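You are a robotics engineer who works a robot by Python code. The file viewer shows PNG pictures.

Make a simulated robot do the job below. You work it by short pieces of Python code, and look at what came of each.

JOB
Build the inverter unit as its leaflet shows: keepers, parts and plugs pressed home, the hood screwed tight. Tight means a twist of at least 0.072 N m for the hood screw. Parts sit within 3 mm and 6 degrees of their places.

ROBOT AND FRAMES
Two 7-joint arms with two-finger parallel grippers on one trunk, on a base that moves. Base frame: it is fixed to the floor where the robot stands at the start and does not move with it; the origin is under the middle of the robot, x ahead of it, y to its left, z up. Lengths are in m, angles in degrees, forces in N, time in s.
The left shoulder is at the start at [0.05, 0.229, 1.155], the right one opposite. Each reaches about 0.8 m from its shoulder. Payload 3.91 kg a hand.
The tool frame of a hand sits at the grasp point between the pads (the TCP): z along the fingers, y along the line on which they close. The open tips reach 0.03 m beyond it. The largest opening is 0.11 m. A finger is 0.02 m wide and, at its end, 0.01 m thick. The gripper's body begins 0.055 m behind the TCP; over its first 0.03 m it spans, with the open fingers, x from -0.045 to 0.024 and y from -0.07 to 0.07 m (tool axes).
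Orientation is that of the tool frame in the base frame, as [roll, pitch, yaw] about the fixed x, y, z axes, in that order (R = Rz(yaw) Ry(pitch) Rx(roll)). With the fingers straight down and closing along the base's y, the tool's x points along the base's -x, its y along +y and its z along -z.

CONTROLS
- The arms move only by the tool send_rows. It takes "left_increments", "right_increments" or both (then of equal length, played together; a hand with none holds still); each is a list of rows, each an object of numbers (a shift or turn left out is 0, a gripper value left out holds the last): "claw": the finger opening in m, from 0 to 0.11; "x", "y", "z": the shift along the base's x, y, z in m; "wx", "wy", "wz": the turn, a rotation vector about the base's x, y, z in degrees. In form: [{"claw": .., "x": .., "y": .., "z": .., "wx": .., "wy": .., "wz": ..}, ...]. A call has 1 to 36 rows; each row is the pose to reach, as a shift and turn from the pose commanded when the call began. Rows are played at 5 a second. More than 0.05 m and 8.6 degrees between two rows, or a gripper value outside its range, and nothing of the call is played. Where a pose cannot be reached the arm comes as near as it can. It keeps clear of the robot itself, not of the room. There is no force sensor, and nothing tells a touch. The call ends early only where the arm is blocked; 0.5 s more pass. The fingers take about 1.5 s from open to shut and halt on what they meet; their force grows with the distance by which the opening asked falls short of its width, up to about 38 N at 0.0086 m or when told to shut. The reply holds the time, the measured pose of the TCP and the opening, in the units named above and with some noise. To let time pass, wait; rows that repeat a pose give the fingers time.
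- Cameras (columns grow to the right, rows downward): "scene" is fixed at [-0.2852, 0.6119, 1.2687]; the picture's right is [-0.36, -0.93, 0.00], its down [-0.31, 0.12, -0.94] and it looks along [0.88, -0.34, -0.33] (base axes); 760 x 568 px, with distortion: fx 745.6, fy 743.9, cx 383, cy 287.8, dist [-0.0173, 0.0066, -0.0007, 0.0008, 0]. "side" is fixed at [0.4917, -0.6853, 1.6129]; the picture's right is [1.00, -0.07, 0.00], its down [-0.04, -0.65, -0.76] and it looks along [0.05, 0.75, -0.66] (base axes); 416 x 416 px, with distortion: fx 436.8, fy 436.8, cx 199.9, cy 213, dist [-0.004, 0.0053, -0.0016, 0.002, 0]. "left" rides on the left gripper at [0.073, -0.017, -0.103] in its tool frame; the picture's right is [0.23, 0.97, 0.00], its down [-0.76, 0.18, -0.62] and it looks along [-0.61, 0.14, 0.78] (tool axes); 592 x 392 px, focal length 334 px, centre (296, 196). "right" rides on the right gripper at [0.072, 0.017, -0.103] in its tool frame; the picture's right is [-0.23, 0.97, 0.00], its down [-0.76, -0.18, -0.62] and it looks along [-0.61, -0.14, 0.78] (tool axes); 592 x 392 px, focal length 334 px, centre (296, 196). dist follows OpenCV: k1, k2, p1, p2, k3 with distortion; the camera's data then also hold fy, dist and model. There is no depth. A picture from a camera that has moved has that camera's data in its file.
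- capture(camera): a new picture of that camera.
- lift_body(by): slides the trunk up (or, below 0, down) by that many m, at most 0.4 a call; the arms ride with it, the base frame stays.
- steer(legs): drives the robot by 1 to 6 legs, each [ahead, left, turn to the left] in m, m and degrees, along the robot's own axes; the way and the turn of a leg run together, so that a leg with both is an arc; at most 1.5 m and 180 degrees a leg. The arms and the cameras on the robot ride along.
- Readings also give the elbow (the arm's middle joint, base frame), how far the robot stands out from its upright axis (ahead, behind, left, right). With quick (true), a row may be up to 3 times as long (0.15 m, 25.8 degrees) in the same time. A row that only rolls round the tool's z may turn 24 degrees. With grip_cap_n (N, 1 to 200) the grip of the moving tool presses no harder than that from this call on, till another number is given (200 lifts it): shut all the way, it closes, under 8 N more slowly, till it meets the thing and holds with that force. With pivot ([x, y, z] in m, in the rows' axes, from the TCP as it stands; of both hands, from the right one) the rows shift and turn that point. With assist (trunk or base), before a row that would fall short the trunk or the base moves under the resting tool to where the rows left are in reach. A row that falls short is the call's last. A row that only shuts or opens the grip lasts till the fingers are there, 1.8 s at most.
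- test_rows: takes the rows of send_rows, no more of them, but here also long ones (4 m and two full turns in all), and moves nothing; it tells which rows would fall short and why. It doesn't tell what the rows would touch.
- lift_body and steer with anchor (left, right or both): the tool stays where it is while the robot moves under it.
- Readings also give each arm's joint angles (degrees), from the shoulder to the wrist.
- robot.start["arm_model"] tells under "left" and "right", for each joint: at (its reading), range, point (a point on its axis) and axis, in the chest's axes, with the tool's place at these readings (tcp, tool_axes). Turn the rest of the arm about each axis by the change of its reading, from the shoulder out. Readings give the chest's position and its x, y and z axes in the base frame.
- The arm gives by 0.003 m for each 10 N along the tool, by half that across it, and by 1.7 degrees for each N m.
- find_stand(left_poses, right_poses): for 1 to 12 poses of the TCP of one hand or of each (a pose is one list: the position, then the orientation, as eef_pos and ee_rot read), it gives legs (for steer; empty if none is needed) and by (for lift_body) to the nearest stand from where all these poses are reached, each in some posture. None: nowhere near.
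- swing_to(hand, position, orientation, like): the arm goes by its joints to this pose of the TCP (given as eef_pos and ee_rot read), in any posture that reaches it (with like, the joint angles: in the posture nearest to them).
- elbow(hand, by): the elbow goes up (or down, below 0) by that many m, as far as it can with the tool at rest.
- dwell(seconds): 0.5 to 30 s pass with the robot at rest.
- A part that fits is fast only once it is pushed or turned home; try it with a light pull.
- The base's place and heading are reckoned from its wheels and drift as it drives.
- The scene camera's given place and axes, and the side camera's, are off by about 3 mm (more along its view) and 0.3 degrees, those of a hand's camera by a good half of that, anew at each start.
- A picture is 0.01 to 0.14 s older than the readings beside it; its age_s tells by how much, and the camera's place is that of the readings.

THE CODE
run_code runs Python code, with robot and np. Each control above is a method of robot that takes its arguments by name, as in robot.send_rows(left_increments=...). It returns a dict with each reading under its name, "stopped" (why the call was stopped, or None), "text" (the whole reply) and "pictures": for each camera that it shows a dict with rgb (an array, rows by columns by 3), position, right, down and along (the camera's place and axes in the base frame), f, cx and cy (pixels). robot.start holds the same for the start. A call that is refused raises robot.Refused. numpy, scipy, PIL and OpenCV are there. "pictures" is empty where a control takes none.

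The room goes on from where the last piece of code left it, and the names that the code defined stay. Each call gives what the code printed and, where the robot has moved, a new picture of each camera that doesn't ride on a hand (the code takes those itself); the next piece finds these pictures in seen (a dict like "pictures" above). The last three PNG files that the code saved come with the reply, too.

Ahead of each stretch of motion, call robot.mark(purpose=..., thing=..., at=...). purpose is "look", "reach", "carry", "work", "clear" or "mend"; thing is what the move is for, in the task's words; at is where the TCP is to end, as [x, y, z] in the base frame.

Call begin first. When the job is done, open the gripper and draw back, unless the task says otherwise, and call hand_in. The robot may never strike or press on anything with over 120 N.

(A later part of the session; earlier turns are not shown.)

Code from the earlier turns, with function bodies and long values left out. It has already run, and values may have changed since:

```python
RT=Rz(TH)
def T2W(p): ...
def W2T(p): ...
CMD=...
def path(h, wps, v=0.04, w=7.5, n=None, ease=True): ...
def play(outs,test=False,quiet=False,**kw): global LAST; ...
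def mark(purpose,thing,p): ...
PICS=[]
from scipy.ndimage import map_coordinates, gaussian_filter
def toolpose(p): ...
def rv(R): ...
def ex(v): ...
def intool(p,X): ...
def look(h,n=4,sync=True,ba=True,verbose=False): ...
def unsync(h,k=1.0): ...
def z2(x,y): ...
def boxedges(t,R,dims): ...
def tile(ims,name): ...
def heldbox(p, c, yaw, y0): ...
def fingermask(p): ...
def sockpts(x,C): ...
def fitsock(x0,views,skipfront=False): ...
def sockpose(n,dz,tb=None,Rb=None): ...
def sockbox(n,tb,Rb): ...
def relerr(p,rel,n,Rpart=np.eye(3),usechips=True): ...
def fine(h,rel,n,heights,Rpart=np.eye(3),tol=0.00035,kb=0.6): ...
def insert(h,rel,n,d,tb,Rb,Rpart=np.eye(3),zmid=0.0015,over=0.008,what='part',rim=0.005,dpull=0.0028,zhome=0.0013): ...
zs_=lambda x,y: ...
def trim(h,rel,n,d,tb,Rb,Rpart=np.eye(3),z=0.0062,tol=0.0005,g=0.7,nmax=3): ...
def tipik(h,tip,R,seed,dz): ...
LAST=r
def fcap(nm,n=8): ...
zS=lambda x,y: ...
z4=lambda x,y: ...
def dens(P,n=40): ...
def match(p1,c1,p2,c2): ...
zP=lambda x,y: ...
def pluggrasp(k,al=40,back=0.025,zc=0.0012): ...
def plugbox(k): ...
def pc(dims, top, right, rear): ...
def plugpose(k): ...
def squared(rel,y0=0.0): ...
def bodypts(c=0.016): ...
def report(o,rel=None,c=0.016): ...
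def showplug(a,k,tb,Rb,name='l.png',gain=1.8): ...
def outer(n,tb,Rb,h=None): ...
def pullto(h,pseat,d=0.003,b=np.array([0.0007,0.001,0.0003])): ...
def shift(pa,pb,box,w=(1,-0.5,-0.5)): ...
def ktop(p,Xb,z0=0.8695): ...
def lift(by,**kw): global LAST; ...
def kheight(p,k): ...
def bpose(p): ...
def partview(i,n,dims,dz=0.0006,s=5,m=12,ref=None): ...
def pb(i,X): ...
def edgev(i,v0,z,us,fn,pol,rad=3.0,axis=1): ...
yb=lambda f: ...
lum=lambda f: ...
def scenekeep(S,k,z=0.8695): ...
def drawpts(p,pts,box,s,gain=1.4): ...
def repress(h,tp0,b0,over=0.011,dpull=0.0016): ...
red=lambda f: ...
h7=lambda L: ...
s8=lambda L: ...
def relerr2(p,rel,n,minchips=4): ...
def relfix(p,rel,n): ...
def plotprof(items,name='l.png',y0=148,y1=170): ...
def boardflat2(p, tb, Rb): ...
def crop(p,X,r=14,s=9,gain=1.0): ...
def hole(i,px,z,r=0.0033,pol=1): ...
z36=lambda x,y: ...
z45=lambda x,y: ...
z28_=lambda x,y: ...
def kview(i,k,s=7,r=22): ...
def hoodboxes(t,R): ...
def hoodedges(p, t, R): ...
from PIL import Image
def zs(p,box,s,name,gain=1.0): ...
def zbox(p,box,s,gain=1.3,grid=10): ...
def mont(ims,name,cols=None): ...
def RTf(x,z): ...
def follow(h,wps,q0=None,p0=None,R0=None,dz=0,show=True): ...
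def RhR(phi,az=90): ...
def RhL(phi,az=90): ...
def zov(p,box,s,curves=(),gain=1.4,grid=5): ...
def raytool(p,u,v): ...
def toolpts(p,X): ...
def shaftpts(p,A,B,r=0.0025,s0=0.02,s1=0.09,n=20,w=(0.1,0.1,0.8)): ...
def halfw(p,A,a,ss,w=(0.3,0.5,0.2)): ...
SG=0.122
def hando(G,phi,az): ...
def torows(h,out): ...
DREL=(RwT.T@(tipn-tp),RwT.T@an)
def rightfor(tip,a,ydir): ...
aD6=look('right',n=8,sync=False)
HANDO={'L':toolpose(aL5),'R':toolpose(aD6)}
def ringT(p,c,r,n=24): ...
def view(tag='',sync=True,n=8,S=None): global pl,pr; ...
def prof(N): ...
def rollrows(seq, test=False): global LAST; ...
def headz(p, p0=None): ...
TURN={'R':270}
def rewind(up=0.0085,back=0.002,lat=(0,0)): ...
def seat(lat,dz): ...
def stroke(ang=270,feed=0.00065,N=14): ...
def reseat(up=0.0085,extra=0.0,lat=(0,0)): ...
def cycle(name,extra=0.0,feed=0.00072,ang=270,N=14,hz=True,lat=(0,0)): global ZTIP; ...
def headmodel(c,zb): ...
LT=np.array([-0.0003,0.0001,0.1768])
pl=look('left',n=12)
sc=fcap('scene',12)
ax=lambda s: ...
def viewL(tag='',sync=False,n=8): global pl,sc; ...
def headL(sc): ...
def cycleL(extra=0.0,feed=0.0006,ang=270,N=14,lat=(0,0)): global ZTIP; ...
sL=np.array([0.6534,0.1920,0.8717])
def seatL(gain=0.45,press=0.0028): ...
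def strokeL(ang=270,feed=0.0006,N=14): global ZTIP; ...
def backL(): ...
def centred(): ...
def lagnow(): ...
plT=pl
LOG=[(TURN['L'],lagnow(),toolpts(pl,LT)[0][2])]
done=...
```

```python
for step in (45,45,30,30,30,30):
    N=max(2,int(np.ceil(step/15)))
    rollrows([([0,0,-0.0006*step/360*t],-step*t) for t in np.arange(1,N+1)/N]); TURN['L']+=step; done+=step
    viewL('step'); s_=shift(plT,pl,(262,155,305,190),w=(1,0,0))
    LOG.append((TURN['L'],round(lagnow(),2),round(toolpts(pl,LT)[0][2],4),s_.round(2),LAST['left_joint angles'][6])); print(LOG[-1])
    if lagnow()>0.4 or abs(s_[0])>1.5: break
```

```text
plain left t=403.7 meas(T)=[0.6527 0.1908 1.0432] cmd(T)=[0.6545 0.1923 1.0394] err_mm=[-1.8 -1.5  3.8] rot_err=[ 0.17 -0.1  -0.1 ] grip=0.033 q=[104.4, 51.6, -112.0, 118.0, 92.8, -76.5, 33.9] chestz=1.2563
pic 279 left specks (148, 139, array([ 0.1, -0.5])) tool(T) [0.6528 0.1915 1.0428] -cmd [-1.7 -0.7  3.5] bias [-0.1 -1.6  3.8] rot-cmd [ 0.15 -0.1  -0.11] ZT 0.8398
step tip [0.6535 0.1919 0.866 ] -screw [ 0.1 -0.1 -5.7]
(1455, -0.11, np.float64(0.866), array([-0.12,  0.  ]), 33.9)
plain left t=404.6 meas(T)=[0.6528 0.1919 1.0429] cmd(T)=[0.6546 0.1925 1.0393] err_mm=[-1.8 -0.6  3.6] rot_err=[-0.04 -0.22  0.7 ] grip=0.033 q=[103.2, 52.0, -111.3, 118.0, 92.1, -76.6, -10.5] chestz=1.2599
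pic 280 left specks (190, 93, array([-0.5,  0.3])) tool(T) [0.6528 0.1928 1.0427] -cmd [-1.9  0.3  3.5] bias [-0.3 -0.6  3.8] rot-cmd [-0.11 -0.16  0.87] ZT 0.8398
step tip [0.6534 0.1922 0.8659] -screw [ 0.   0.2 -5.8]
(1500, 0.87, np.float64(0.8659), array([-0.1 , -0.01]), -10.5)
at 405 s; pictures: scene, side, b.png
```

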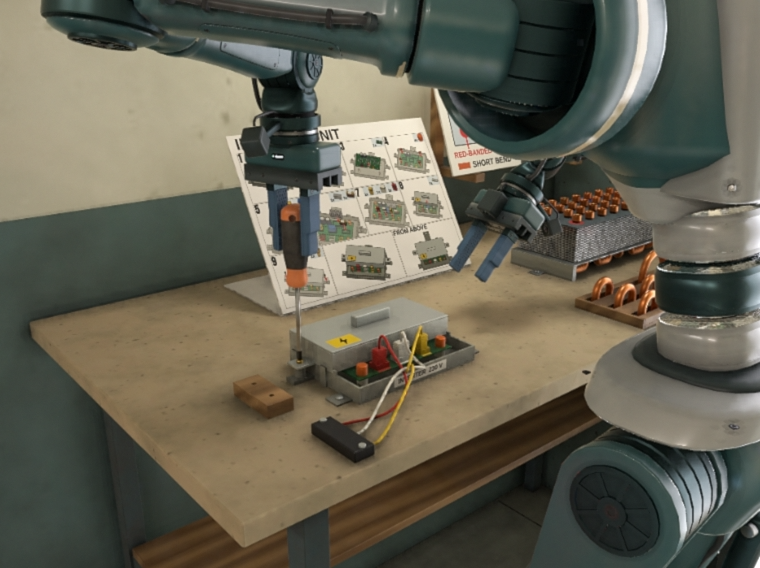

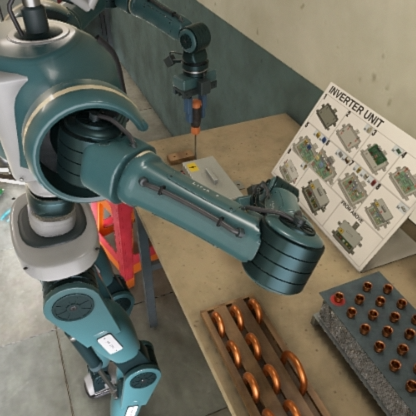

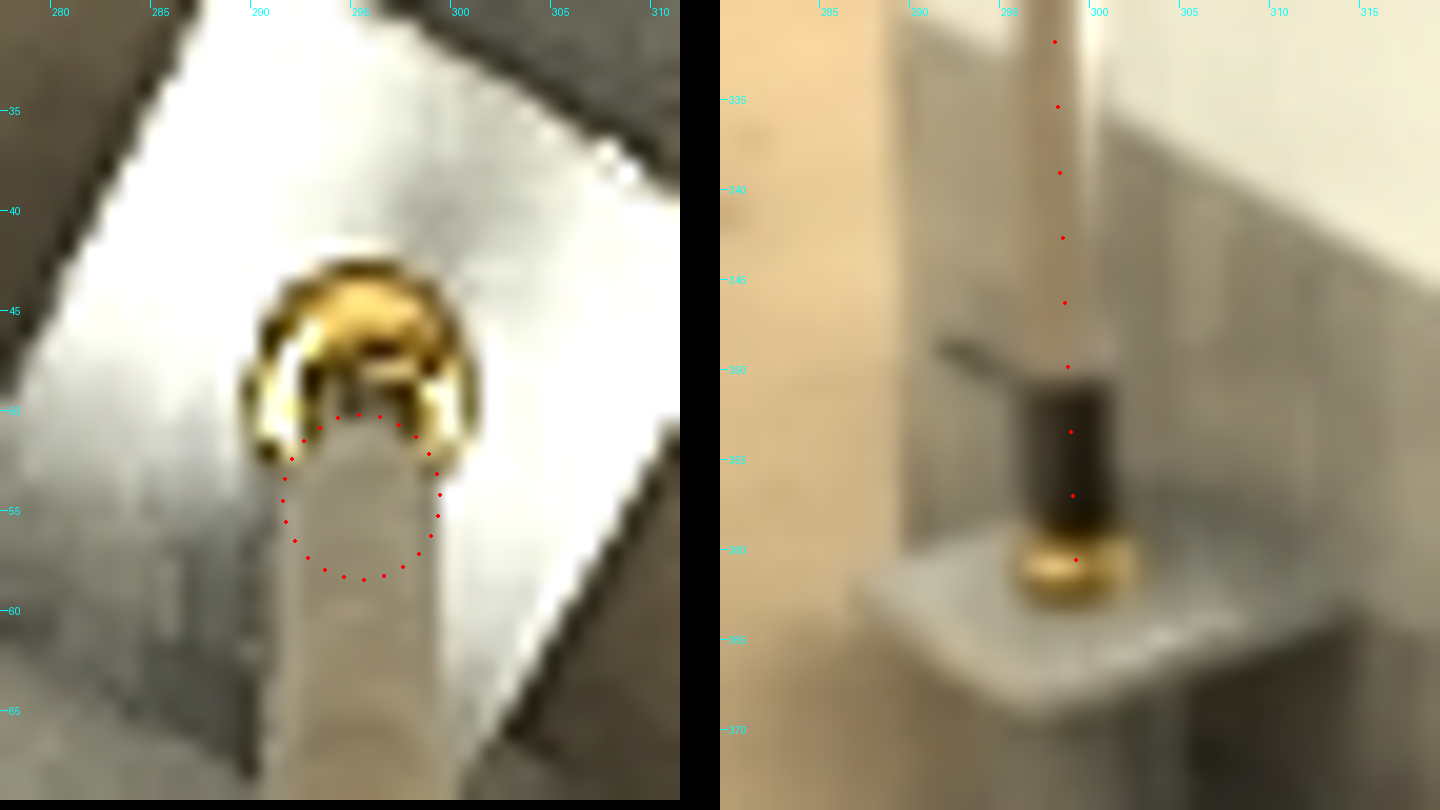

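```python
r=rollrows([([0,0,0.0006],0.6),([0,0,0.0022],1.0)])
viewL('unwound'); print('lag',lagnow(),LAST['left_joint angles'][6])
plU=pl
mark('clear','hood screw',sL+[0,0,0.19])
r=rollrows([([0,0,0.003],0),([0,0,0.009],0),([0,0,0.017],0)])
viewL('out',n=24); print('lag',lagnow(),'in hand',shift(plU,pl,(270,80,325,110)))
scL=sc; plL=pl
pA,pB=PICS[248],PICS[252]
def enh(p,box,s=8,k=14):
    a=np.asarray(p['rgb']).astype(float).mean(2); h=a-gaussian_filter(a,5); h=gaussian_filter(h,0.9)
    im=Image.fromarray(np.clip(128+h*k*2,0,255).astype(np.uint8)).convert('RGB').crop(box); return im.resize((im.width*s,im.height*s),Image.BICUBIC)
mont([enh(p,(245,95,345,250),5) for p in (pA,pB,pl)],'a.png')
```

```text
plain left t=405.2 meas(T)=[0.6529 0.1922 1.0429] cmd(T)=[0.6546 0.1925 1.0415] err_mm=[-1.7 -0.3  1.4] rot_err=[-0.16 -0.15 -0.2 ] grip=0.033 q=[103.2, 52.1, -111.2, 118.0, 92.2, -76.6, -10.5] chestz=1.2597
pic 281 left specks (182, 160, array([-0.3, -0.5])) tool(T) [0.6529 0.1929 1.0427] -cmd [-1.7  0.4  1.2] bias [-0.2 -0.5  1.5] rot-cmd [-0.16 -0.14 -0.29] ZT 0.8398
unwound tip [0.6535 0.1921 0.8659] -screw [ 0.1  0.1 -5.8]
lag -0.29434065661910724 -10.5
plain left t=406.4 meas(T)=[0.6516 0.1915 1.0593] cmd(T)=[0.6546 0.1925 1.0585] err_mm=[-3.  -1.   0.8] rot_err=[ 0.36  0.21 -0.4 ] grip=0.033 q=[104.9, 52.3, -109.7, 118.3, 94.4, -79.2, -10.8] chestz=1.2598
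pic 282 left specks (201, 129, array([0.9, 0. ])) tool(T) [0.6515 0.1927 1.0596] -cmd [-3.1  0.2  1.1] bias [-1.6 -0.7  1.4] rot-cmd [ 0.33  0.12 -0.42] ZT 0.8398
out tip [0.6513 0.1935 0.8828] -screw [-2.1  1.5 11.1]
lag -0.4201771322755264 in hand [-0.1   0.11]
at 406 s; pictures: scene, side, b.png, a.png
```

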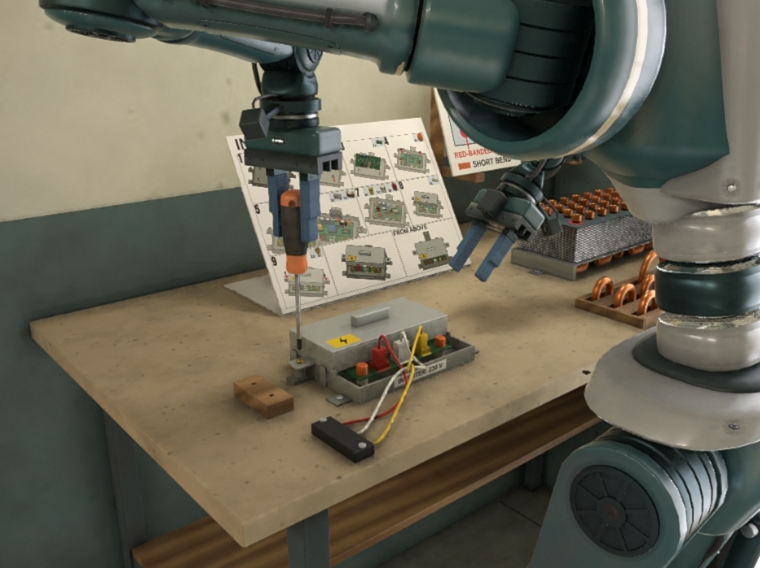

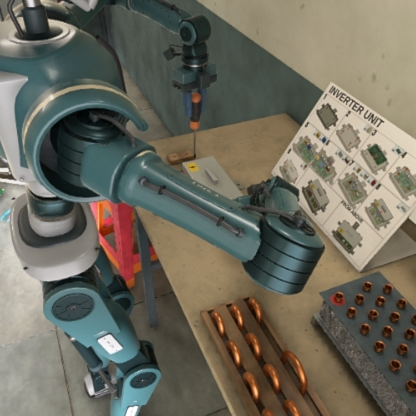

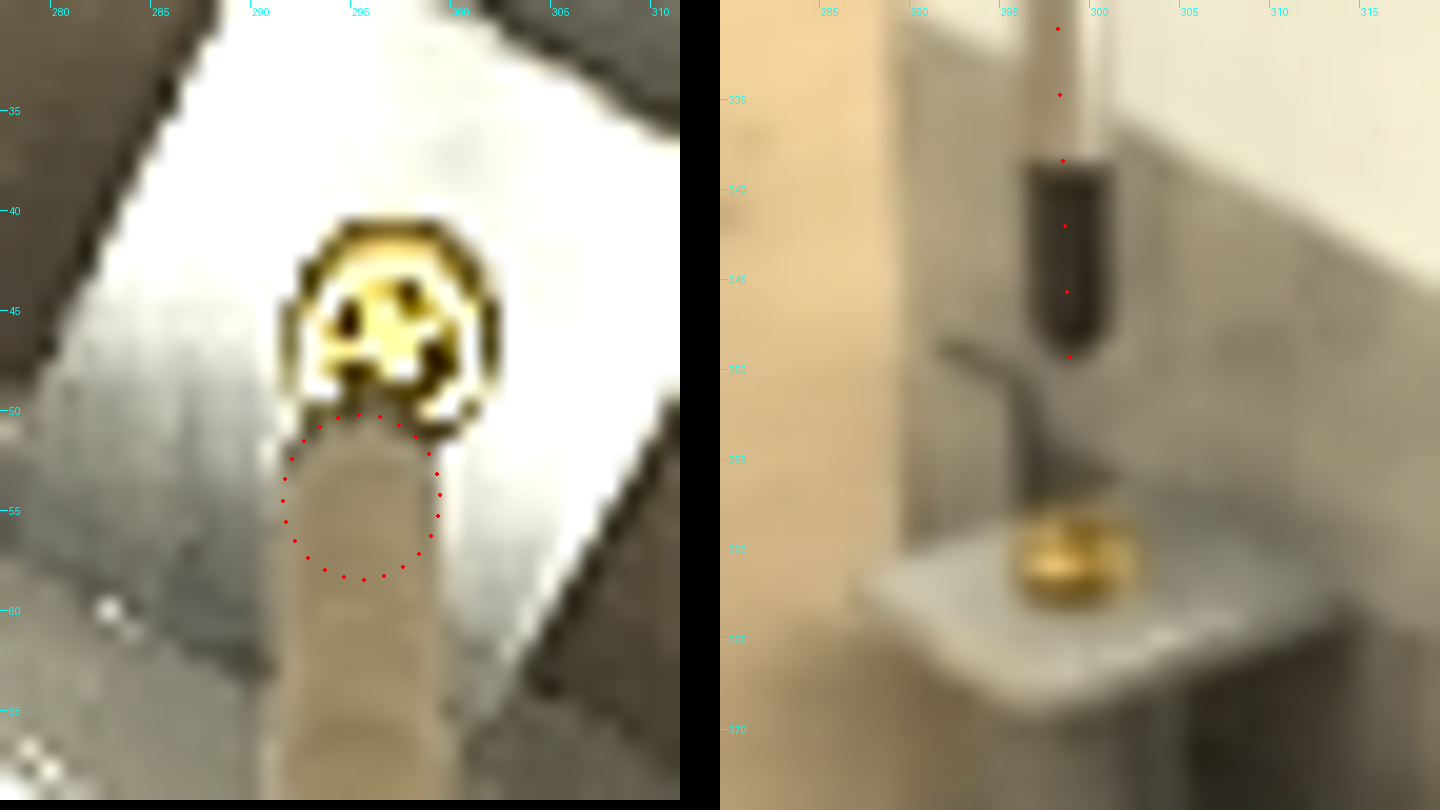

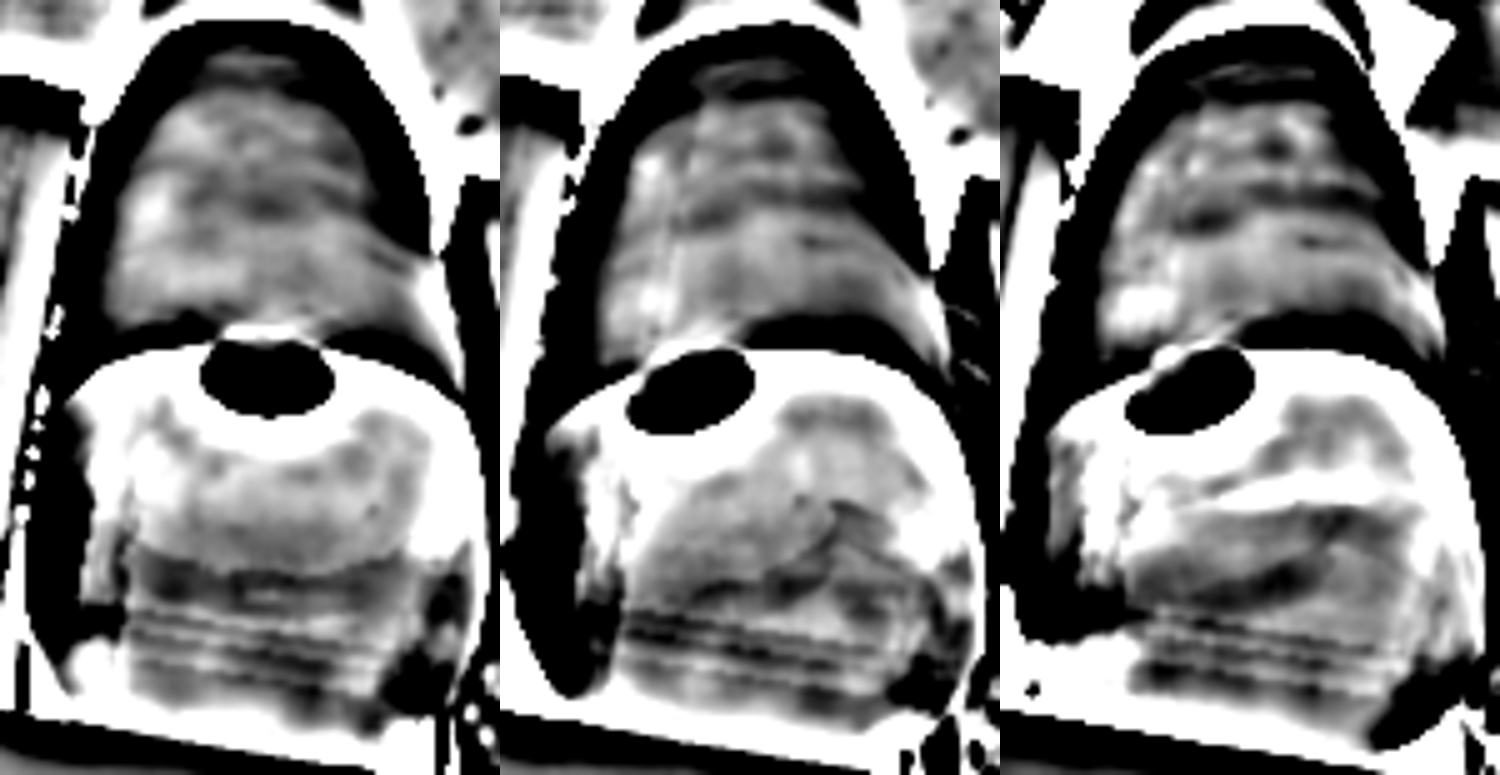

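```python
def grain(ids):
    acc=0
    for i in ids:
        rgb=np.asarray(PICS[i]['rgb']).astype(float); a=np.log(rgb.mean(2)+3)
        m=((rgb[...,0]-rgb[...,2])<28)&(rgb.mean(2)<150)&((rgb[...,2]-rgb[...,0])<10)
        mm=np.zeros_like(m); mm[98:180,255:336]=True; m&=mm
        from scipy.ndimage import binary_erosion
        m=binary_erosion(m,iterations=2).astype(float)
        lo=gaussian_filter(a*m,4)/(gaussian_filter(m,4)+1e-6)
        acc=acc+(a-lo)*m
    acc=gaussian_filter(acc/len(ids),0.6)
    im=Image.fromarray(np.clip(128+acc*2500,0,255).astype(np.uint8)).convert('RGB').crop((250,95,340,185)); return im.resize((810,810),Image.BICUBIC)
bef=[i for i in range(219,251) if PICS[i]['h']=='left']; aft=[i for i in range(252,283) if PICS[i]['h']=='left']
mont([grain(bef),grain(aft)],'a.png')
```

```text
at 406 s; pictures: a.png
```

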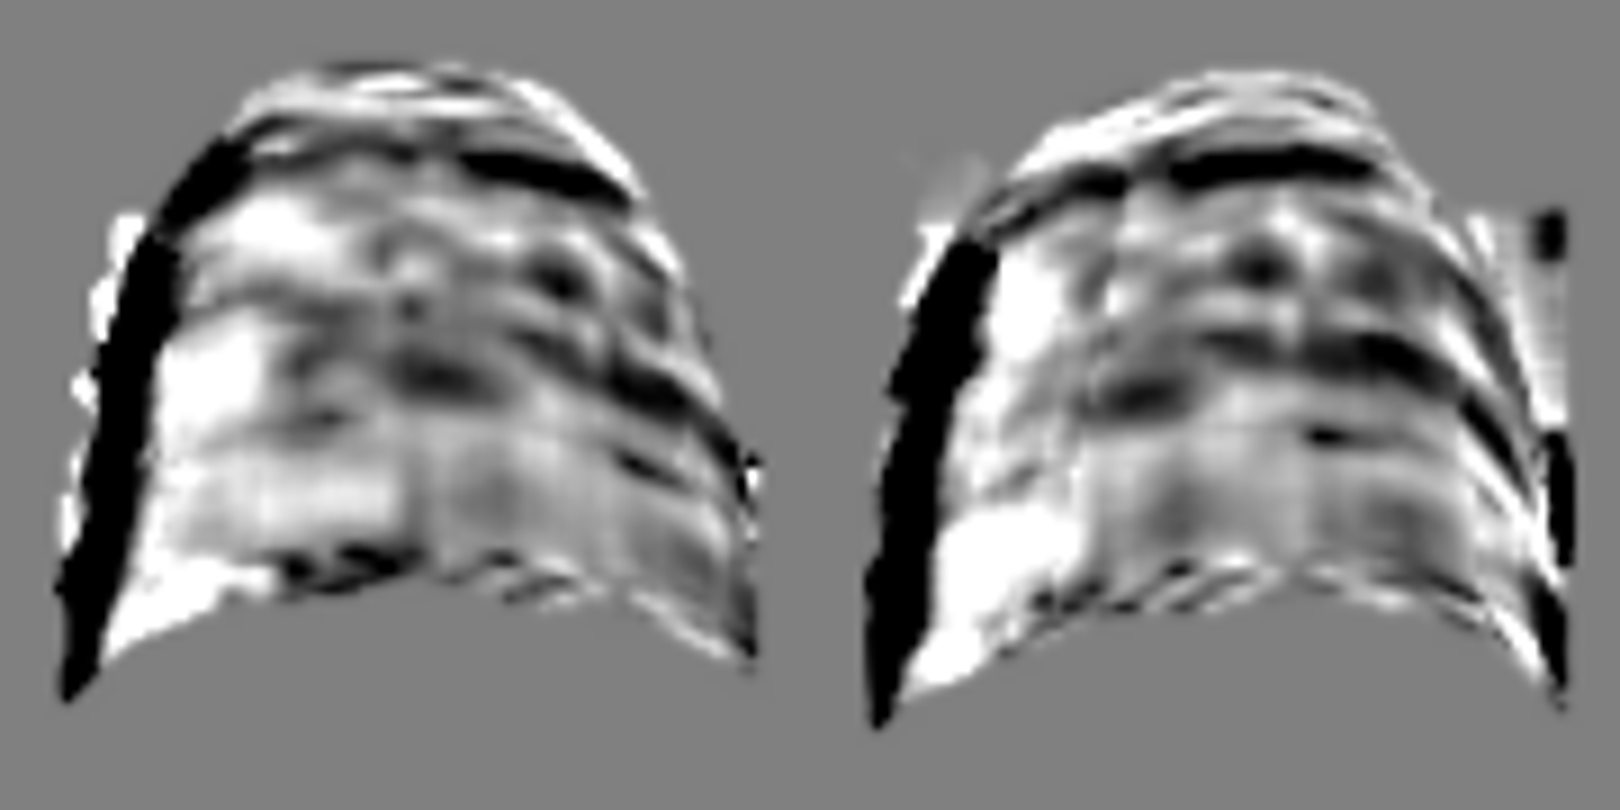

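```python
def fine(ids,box=(250,75,340,245),k=4000):
    acc=0
    from scipy.ndimage import gaussian_filter1d
    for i in ids:
        a=np.log(np.asarray(PICS[i]['rgb']).astype(float).mean(2)+3)
        acc=acc+(a-gaussian_filter1d(a,1.5,axis=1))
    acc=gaussian_filter1d(acc/len(ids),1.5,axis=0)
    im=Image.fromarray(np.clip(128+acc*k,0,255).astype(np.uint8)).convert('RGB').crop(box); return im.resize((im.width*6,im.height*6),Image.BICUBIC)
mont([fine(bef,k=9000),fine(aft,k=9000),fine([209,211,213,216,218],(250,100,340,250),9000)],'a.png')
mont([zbox(PICS[250],(250,75,340,245),6,2.2,10),zbox(PICS[258],(250,75,340,245),6,2.2,10),zbox(PICS[276],(250,75,340,245),6,2.2,10)],'b.png')
```

```text
at 406 s; pictures: a.png, b.png
```

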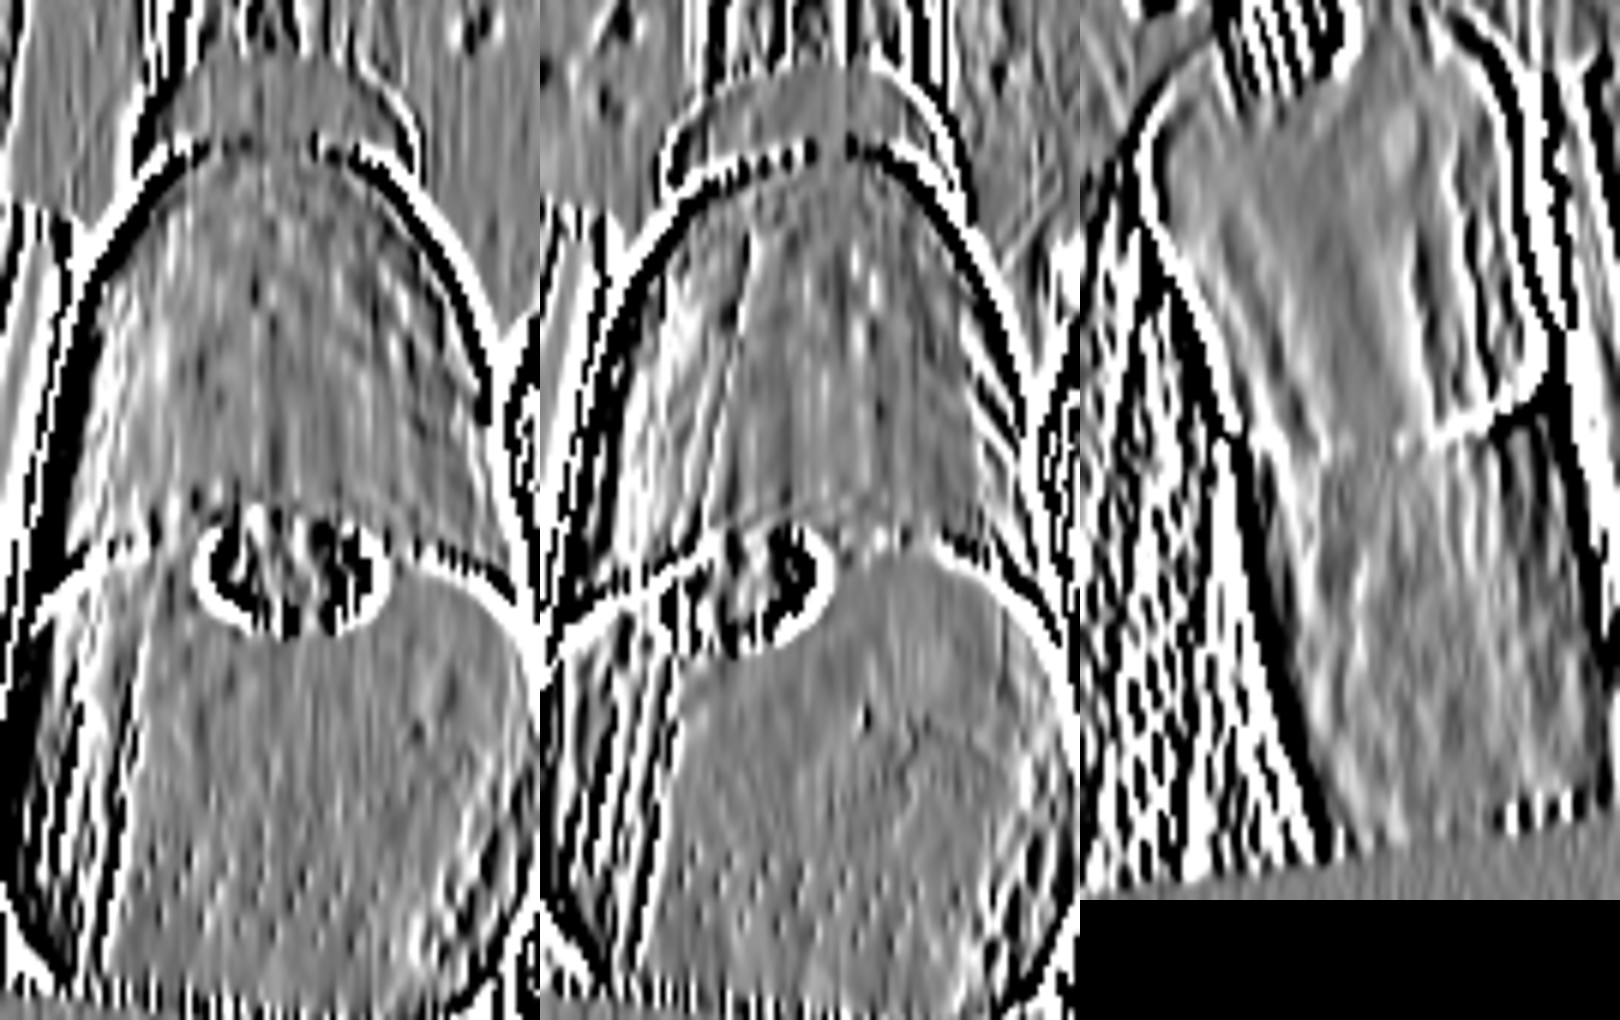

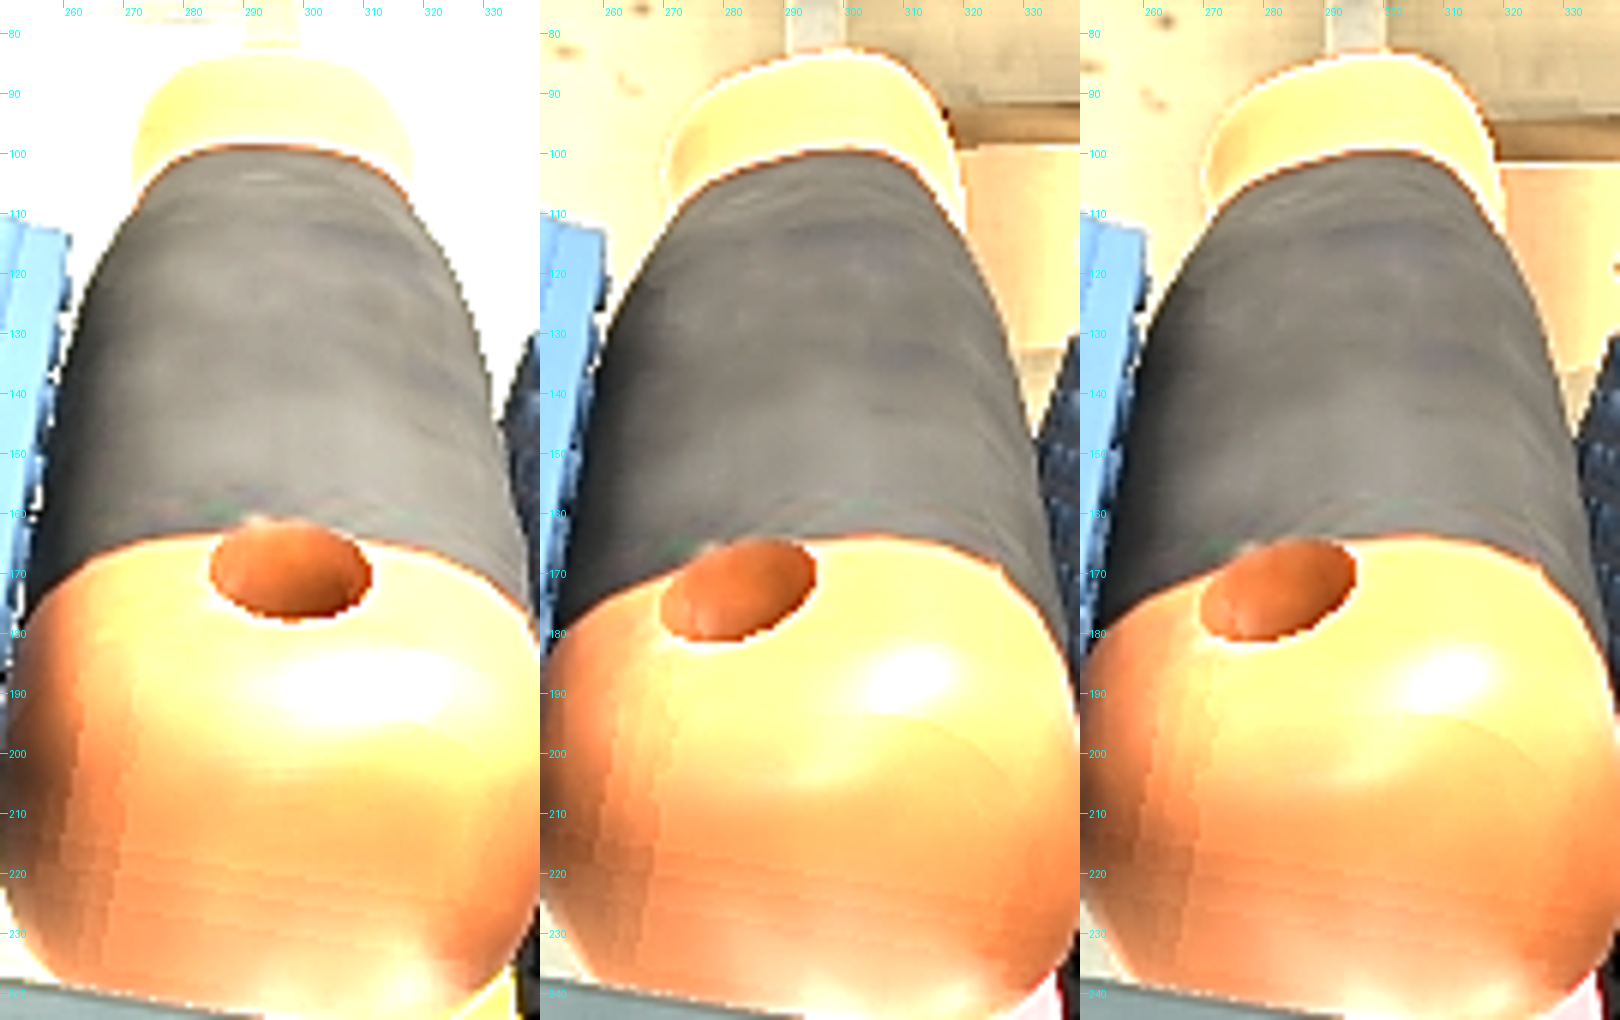

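```python
tRh,RRh=HANDO['R']; tLh,RLh=HANDO['L']
RrT=RT.T@RRh; tipF=tRh+RrT@DREL[0]; aF=RrT@DREL[1]; yF=RrT[:,1]
RLF0=RTf((RT.T@RLh)[:,0],-aF)
RLF=ex(np.radians(-14.5)*(RT@aF))@RLF0
XLF=tipF-(RT.T@RLF)@LT; print(XLF,tLh,tipF)
axis=np.cross(aF,[0,0,1]); th=np.arccos(aF[2]); axis/=np.linalg.norm(axis); print(np.degrees(th),axis,yF)
hdir=np.array([aF[0],aF[1],0]); hdir/=np.linalg.norm(hdir)
def Rk(k,roll=0): 
    R=ex(RT@axis*th*k)@RLF
    return R@ex(np.radians([0,0,roll]))
unsync('left'); unsync('right')
t0=W2T(CMD['left'][0]); R0=CMD['left'][1]
Rv=Rk(1); dyaw=np.degrees(rv(Rv@R0.T)); print(dyaw)
def Ry(f): return ex(np.radians(dyaw)*f)@R0
wps=[(t0+[0,0,0.024],Ry(0.06),None),([0.655,0.15,1.097],Ry(0.25),None),([0.664,0.01,1.094],Ry(0.8),None),
     (XLF+hdir*0.052+[0,0,0.064],Rk(0.88),None),(XLF+hdir*0.022+[0,0,0.034],Rk(0.38),None),(XLF,RLF,None)]
oL=path('left',wps,v=0.03,w=8)
oR=path('right',[(tRh,CMD['right'][1],None)],v=0.012)
k0=len(oL)-len(oR)-8
oRf=[(CMD['right'][0].copy(),CMD['right'][1],0.05)]*k0+oR+[oR[-1]]*8
rows=torows('left',oL); W=np.array([[r_['wx'],r_['wy'],r_['wz']] for r_ in rows]); print(len(oL),np.linalg.norm(np.diff(W,axis=0),axis=1).round(1))
for (p,R,c),(p2,R2,c2) in zip(oL,oRf):
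    Rn=RT.T@R; tip=W2T(p)+Rn@LT; R2n=RT.T@R2
    pts=np.array([R2n.T@(W2T(p)+Rn@np.array([0,0,0.177-s])-W2T(p2)) for s in np.arange(0,0.2,0.004)])
    i=np.hypot(pts[:,0],np.maximum(0,pts[:,2]-0.03)).argmin()
    ft=np.array([R2n.T@(W2T(p)+Rn@np.array([x,y,0.03])-W2T(p2)) for x in (-0.01,0.01) for y in (-0.027,0.027)])
    print(W2T(p).round(3),'tip',tip.round(3),'nearest s',round(i*0.004,3),'in right',pts[i].round(3),'left tips x max',ft[:,0].max().round(3))
r=play({'left':oL,'right':oRf},test=True)
```

```text
[ 0.6637 -0.0932  1.0214] [ 0.6628 -0.093   1.0218] [ 0.6511 -0.216   0.8949]
44.396714015193155 [ 0.9948 -0.1016  0.    ] [-0.994   0.1097 -0.0041]
[  0.      -0.     143.5007]
27 [6.6 7.2 7.2 7.2 7.2 7.2 7.2 7.2 7.2 7.2 7.2 7.2 7.2 7.2 7.2 7.2 7.2 7.2 7.2 6.5 9.5 9.5 9.5 9.5 8.7 3.2]
[0.653 0.193 1.066] tip [0.653 0.193 0.89 ] nearest s 0.028 in right [-0.229  0.038  0.234] left tips x max -0.292
[0.653 0.193 1.083] tip [0.653 0.193 0.906] nearest s 0.012 in right [-0.229  0.038  0.233] left tips x max -0.302
[0.653 0.188 1.089] tip [0.654 0.188 0.912] nearest s 0.004 in right [-0.224  0.038  0.231] left tips x max -0.3
[0.654 0.175 1.094] tip [0.654 0.175 0.917] nearest s 0.0 in right [-0.215  0.036  0.222] left tips x max -0.293
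[0.655 0.16  1.096] tip [0.655 0.16  0.92 ] nearest s 0.0 in right [-0.205  0.033  0.21 ] left tips x max -0.283
[0.655 0.147 1.097] tip [0.655 0.147 0.92 ] nearest s 0.0 in right [-0.196  0.031  0.201] left tips x max -0.273
[0.656 0.135 1.097] tip [0.656 0.135 0.92 ] nearest s 0.0 in right [-0.187  0.029  0.193] left tips x max -0.263
[0.656 0.122 1.097] tip [0.657 0.122 0.92 ] nearest s 0.0 in right [-0.178  0.027  0.185] left tips x max -0.254
[0.657 0.11  1.097] tip [0.657 0.11  0.92 ] nearest s 0.0 in right [-0.169  0.025  0.177] left tips x max -0.245
[0.658 0.097 1.097] tip [0.658 0.097 0.92 ] nearest s 0.0 in right [-0.159  0.023  0.169] left tips x max -0.236
[0.659 0.084 1.096] tip [0.659 0.084 0.92 ] nearest s 0.0 in right [-0.149  0.021  0.16 ] left tips x max -0.226
[0.66  0.071 1.096] tip [0.66  0.071 0.919] nearest s 0.0 in right [-0.14   0.018  0.152] left tips x max -0.216
[0.66  0.058 1.096] tip [0.661 0.058 0.919] nearest s 0.004 in right [-0.131  0.016  0.144] left tips x max -0.204
[0.661 0.045 1.095] tip [0.662 0.045 0.919] nearest s 0.012 in right [-0.121  0.015  0.138] left tips x max -0.189
[0.662 0.032 1.095] tip [0.662 0.033 0.918] nearest s 0.024 in right [-0.113  0.013  0.129] left tips x max -0.174
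[0.663 0.019 1.094] tip [0.663 0.02  0.918] nearest s 0.032 in right [-0.103  0.011  0.124] left tips x max -0.159
[0.664 0.007 1.094] tip [0.664 0.006 0.917] nearest s 0.044 in right [-0.095  0.01   0.115] left tips x max -0.145
[ 0.666 -0.006  1.093] tip [ 0.664 -0.011  0.916] nearest s 0.052 in right [-0.082  0.008  0.108] left tips x max -0.131
[ 0.667 -0.02   1.091] tip [ 0.666 -0.028  0.914] nearest s 0.056 in right [-0.07   0.005  0.099] left tips x max -0.119
[ 0.669 -0.032  1.088] tip [ 0.667 -0.045  0.912] nearest s 0.056 in right [-0.057  0.002  0.09 ] left tips x max -0.11
[ 0.669 -0.043  1.085] tip [ 0.667 -0.064  0.909] nearest s 0.06 in right [-0.046  0.     0.079] left tips x max -0.1
[ 0.668 -0.054  1.077] tip [ 0.664 -0.095  0.905] nearest s 0.06 in right [-0.025 -0.     0.066] left tips x max -0.087
[ 0.667 -0.063  1.066] tip [ 0.661 -0.126  0.901] nearest s 0.068 in right [-0.01  -0.     0.052] left tips x max -0.073
[ 0.666 -0.072  1.054] tip [ 0.657 -0.155  0.898] nearest s 0.084 in right [-0.005 -0.     0.037] left tips x max -0.058
[ 0.665 -0.082  1.041] tip [ 0.654 -0.183  0.897] nearest s 0.1 in right [-0.001 -0.     0.026] left tips x max -0.043
[ 0.664 -0.09   1.027] tip [ 0.652 -0.208  0.895] nearest s 0.116 in right [ 0.   -0.    0.02] left tips x max -0.029
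[ 0.664 -0.093  1.021] tip [ 0.651 -0.216  0.895] nearest s 0.124 in right [-0.001 -0.     0.019] left tips x max -0.023
every row is in reach
at 406 s; pictures: scene, side
```

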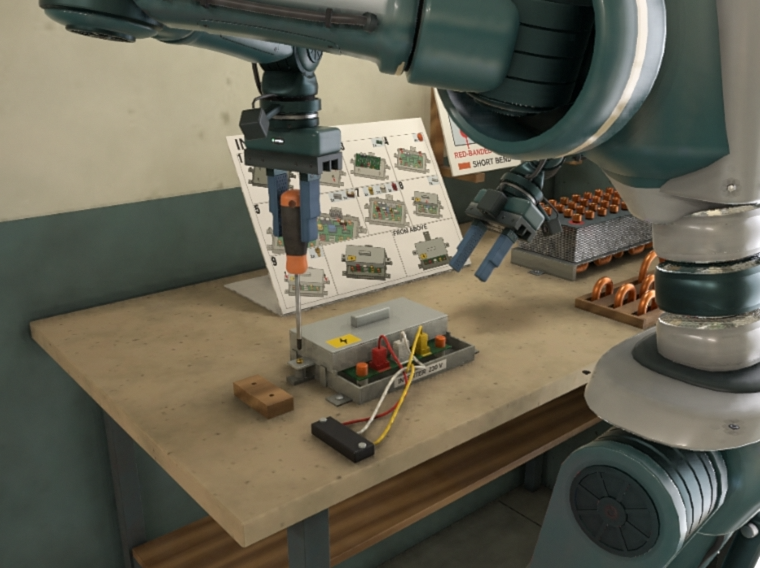

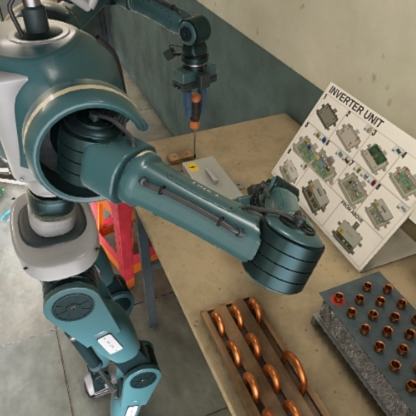

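```python
mark('carry','screwdriver',XLF)
try:
    r=play({'left':oL,'right':oRf})
except robot.Refused as e:
    print('refused',e)
    oL=path('left',wps,n=31); oRf=[(CMD['right'][0].copy(),CMD['right'][1],0.05)]*(len(oL)-len(oR)-9)+oR+[oR[-1]]*9
    r=play({'left':oL,'right':oRf})
aL8=look('left',n=8); aD8=look('right',n=8)
tipW=toolpts(aL8,LT)[0]; gW=toolpts(aL8,LT*(1-SG/0.177))[0]
print('in right: tip',intool(aD8,tipW),'grasp',intool(aD8,gW),'was',DREL[0],DREL[0]+DREL[1]*SG)
mont([zbox(aD6,(220,0,380,250),3.5,1.4,10),zbox(aD8,(220,0,380,250),3.5,1.4,10),zbox(aL8,(220,0,380,250),3.5,1.0,10)],'a.png')
```

```text
left t=412.2 meas(T)=[ 0.663  -0.0948  1.0193] cmd(T)=[ 0.6637 -0.0932  1.0214] err_mm=[-0.7 -1.7 -2.1] rot_err=[-0.22 -0.2  -0.19] grip=0.033 q=[85.2, 23.1, -103.4, 100.0, 104.9, -34.6, 133.6] chestz=1.2598
right t=412.2 meas(T)=[ 0.6564 -0.1453  0.9987] cmd(T)=[ 0.658  -0.1436  0.9968] err_mm=[-1.5 -1.7  1.9] rot_err=[0.07 0.05 0.06] grip=0.0498 q=[80.7, 60.3, -102.5, 115.9, -76.0, 38.2, 138.3] chestz=1.2598
pic 283 left specks (104, 99, array([0.5, 0.7])) tool(T) [ 0.6631 -0.0949  1.0199] -cmd [-0.6 -1.7 -1.6] bias [-0.6 -1.7 -1.6] rot-cmd [-0.21 -0.28 -0.13] ZT 0.8398
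pic 284 right specks (27, 26, array([ 0.7, -0.2])) tool(T) [ 0.6579 -0.145   0.9982] -cmd [-0.  -1.3  1.4] bias [-0.  -1.3  1.4] rot-cmd [0.13 0.01 0.07] ZT 0.8398
in right: tip [ 0.1244 -0.0012  0.029 ] grasp [ 0.0028 -0.0001  0.021 ] was [ 0.122  -0.0007  0.0278] [ 0.0003 -0.0004  0.0194]
at 412 s; pictures: scene, side, a.png
```

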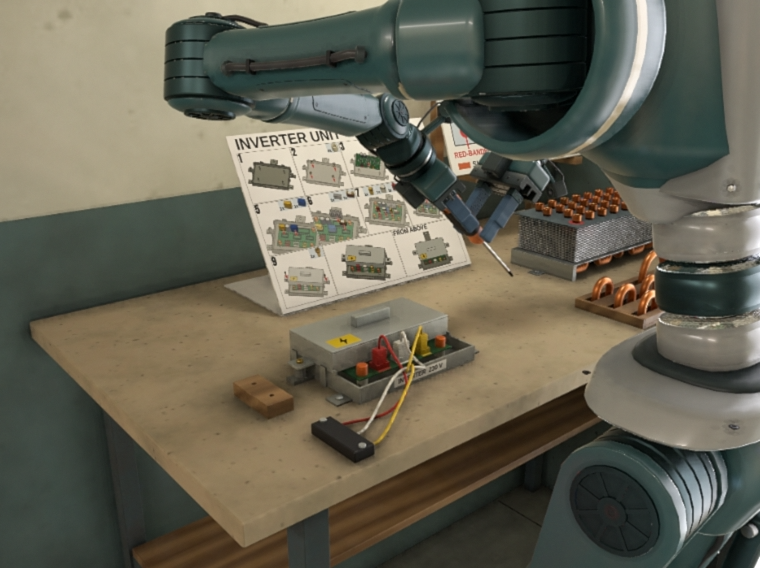

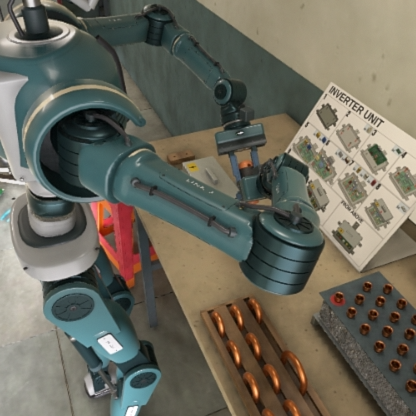

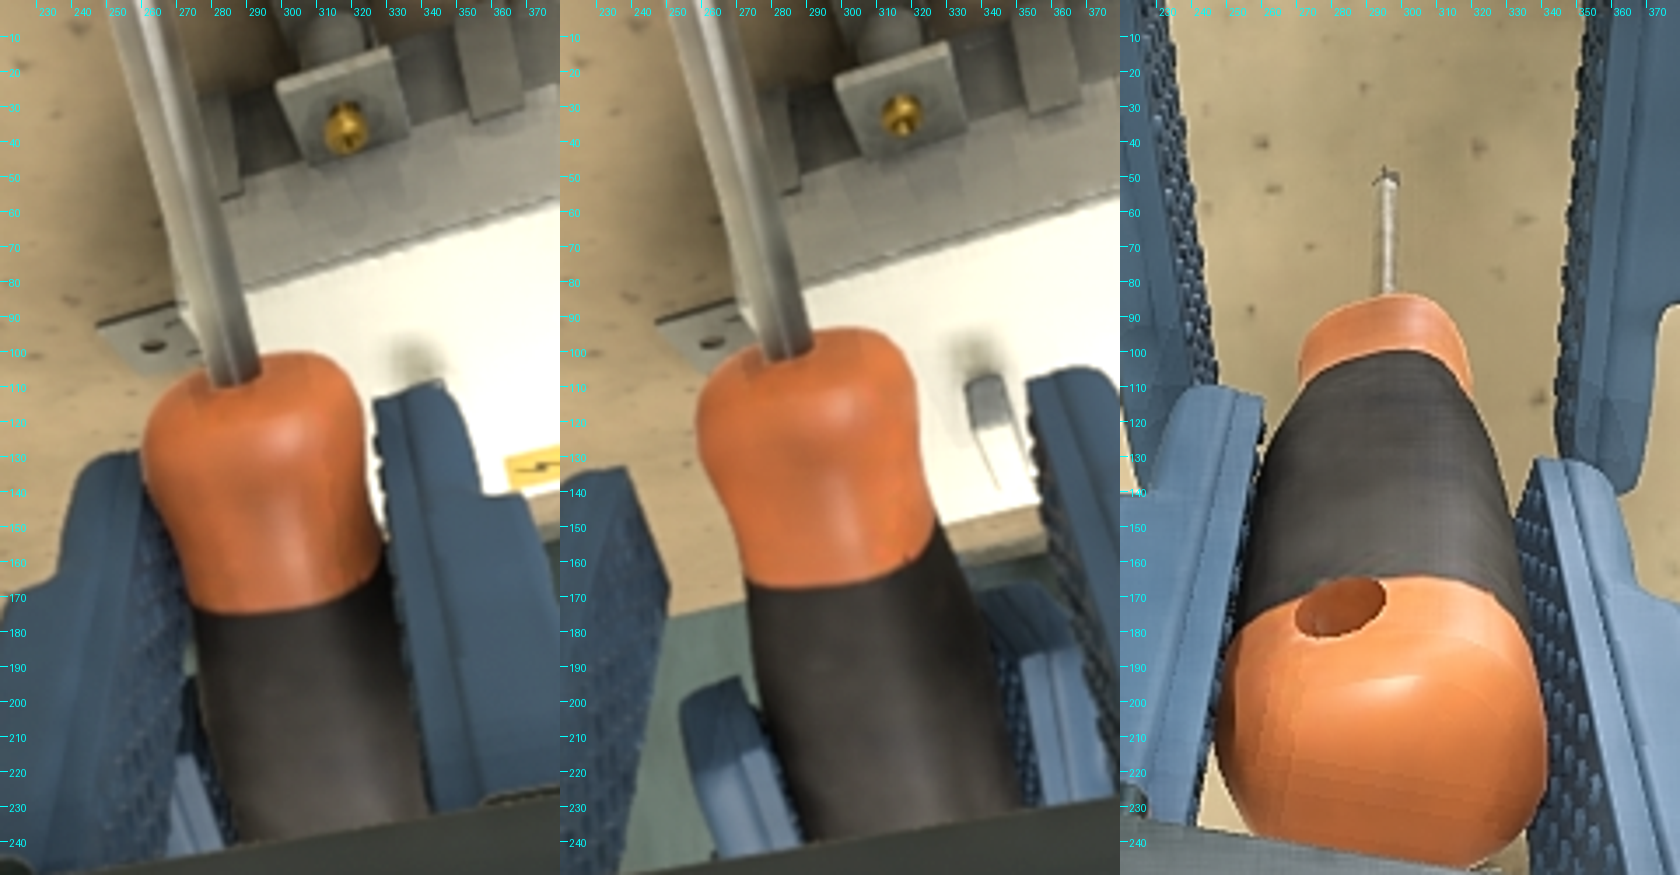

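```python
RrT=RT.T@CMD['right'][1]
X=W2T(CMD['right'][0])+RrT@np.array([0.0022,0,0.0013])
mark('reach','screwdriver',X)
o=[(T2W(X),CMD['right'][1],0.042),(T2W(X),CMD['right'][1],0.0)]
r=play({'right':o},grip_cap_n=38)
aL9=look('left',n=8,sync=False); aD9=look('right',n=8)
tipW=toolpts(aL9,LT)[0]; gW=toolpts(aL9,LT*(1-SG/0.177))[0]
print('in right: tip',intool(aD9,tipW),'grasp',intool(aD9,gW), 'left slip',shift(aL8,aL9,(270,80,325,110)),'vs first hold',shift(aD6,aD9,(255,95,330,180)))
```

```text
right t=413.1 meas(T)=[ 0.657  -0.1451  0.9955] cmd(T)=[ 0.6578 -0.1457  0.9957] err_mm=[-0.9  0.6 -0.2] rot_err=[ 0.17 -0.04 -0.  ] grip=0.0272 q=[80.3, 60.4, -102.5, 115.8, -76.1, 37.9, 137.9] chestz=1.2597
pic 285 left specks (103, 102, array([0.3, 0.4])) tool(T) [ 0.6629 -0.0945  1.0197] -cmd [-0.3  0.3 -0.2] bias [-0.8 -1.4 -1.8] rot-cmd [-0.08 -0.2  -0.17] ZT 0.8398
pic 286 right specks (25, 25, array([0.4, 0.5])) tool(T) [ 0.6577 -0.1454  0.9954] -cmd [-0.1  0.3 -0.3] bias [-0.1 -1.   1.1] rot-cmd [ 0.18 -0.1   0.07] ZT 0.8398
in right: tip [ 0.1221 -0.0005  0.0278] grasp [0.0005 0.0001 0.0197] left slip [-0.42 -0.05] vs first hold [ 0.05 -1.55]
at 413 s; pictures: scene, side
```

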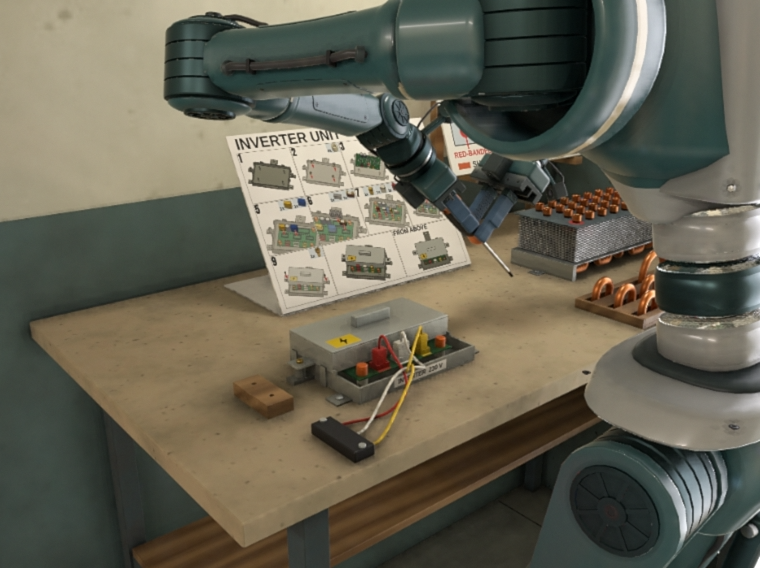

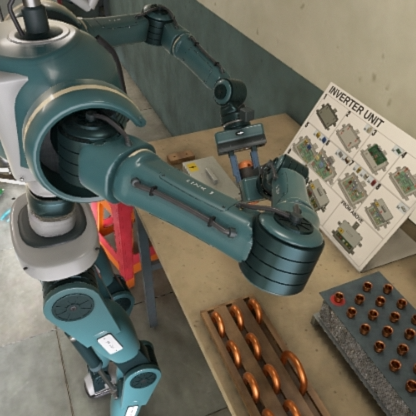

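```python
unsync('left')
t0=W2T(CMD['left'][0]); aB=-(RT.T@CMD['left'][1])[:,2]
PL=np.array([0.63,0.21,1.11])
sv=CMD['left'][2]; CMD['left'][2]=0.05
o=path('left',[(t0+aB*0.045,None,None),(t0+aB*0.095+[0,0.005,0],None,None),(PL,None,None)],v=0.035); CMD['left'][2]=sv
o=[(CMD['left'][0].copy(),CMD['left'][1],0.05)]+o
for p,R,c in o: print(W2T(p).round(3))
r=play({'left':o},test=True)
if 'every row is in reach' in r['text']:
    mark('clear','screwdriver',PL)
    r=play({'left':o})
    aL10=look('left',n=12); aD10=look('right',n=8)
    print('slip',shift(aD9,aD10,(255,95,330,180)))
    Image.fromarray(aL10['rgb']).resize((1480,980),Image.BICUBIC).save('l.png')
```

```text
[ 0.664 -0.093  1.021]
[ 0.664 -0.086  1.029]
[ 0.667 -0.065  1.05 ]
[ 0.669 -0.043  1.075]
[ 0.67  -0.018  1.09 ]
[0.67  0.009 1.096]
[0.667 0.037 1.1  ]
[0.664 0.067 1.104]
[0.658 0.098 1.106]
[0.652 0.13  1.108]
[0.643 0.165 1.109]
[0.634 0.198 1.11 ]
[0.63 0.21 1.11]
every row is in reach
left t=416.4 meas(T)=[0.632  0.2101 1.1138] cmd(T)=[0.63 0.21 1.11] err_mm=[2.  0.1 3.8] rot_err=[-0.13 -0.25 -0.19] grip=0.05 q=[88.4, 76.5, -90.7, 114.3, 129.1, -66.9, 97.4] chestz=1.2625
pic 287 left specks (157, 121, array([-0.1,  1. ])) tool(T) [0.6325 0.21   1.1133] -cmd [ 2.5 -0.   3.3] bias [ 2.5 -0.   3.3] rot-cmd [-0.11 -0.22 -0.16] ZT 0.8398
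pic 288 right specks (30, 27, array([0.8, 0.6])) tool(T) [ 0.6574 -0.1452  0.995 ] -cmd [-0.3  0.1 -0.4] bias [-0.4 -0.9  0.6] rot-cmd [ 0.12 -0.02  0.06] ZT 0.8398
slip [-0.06 -0.02]
at 416 s; pictures: scene, side, l.png
```

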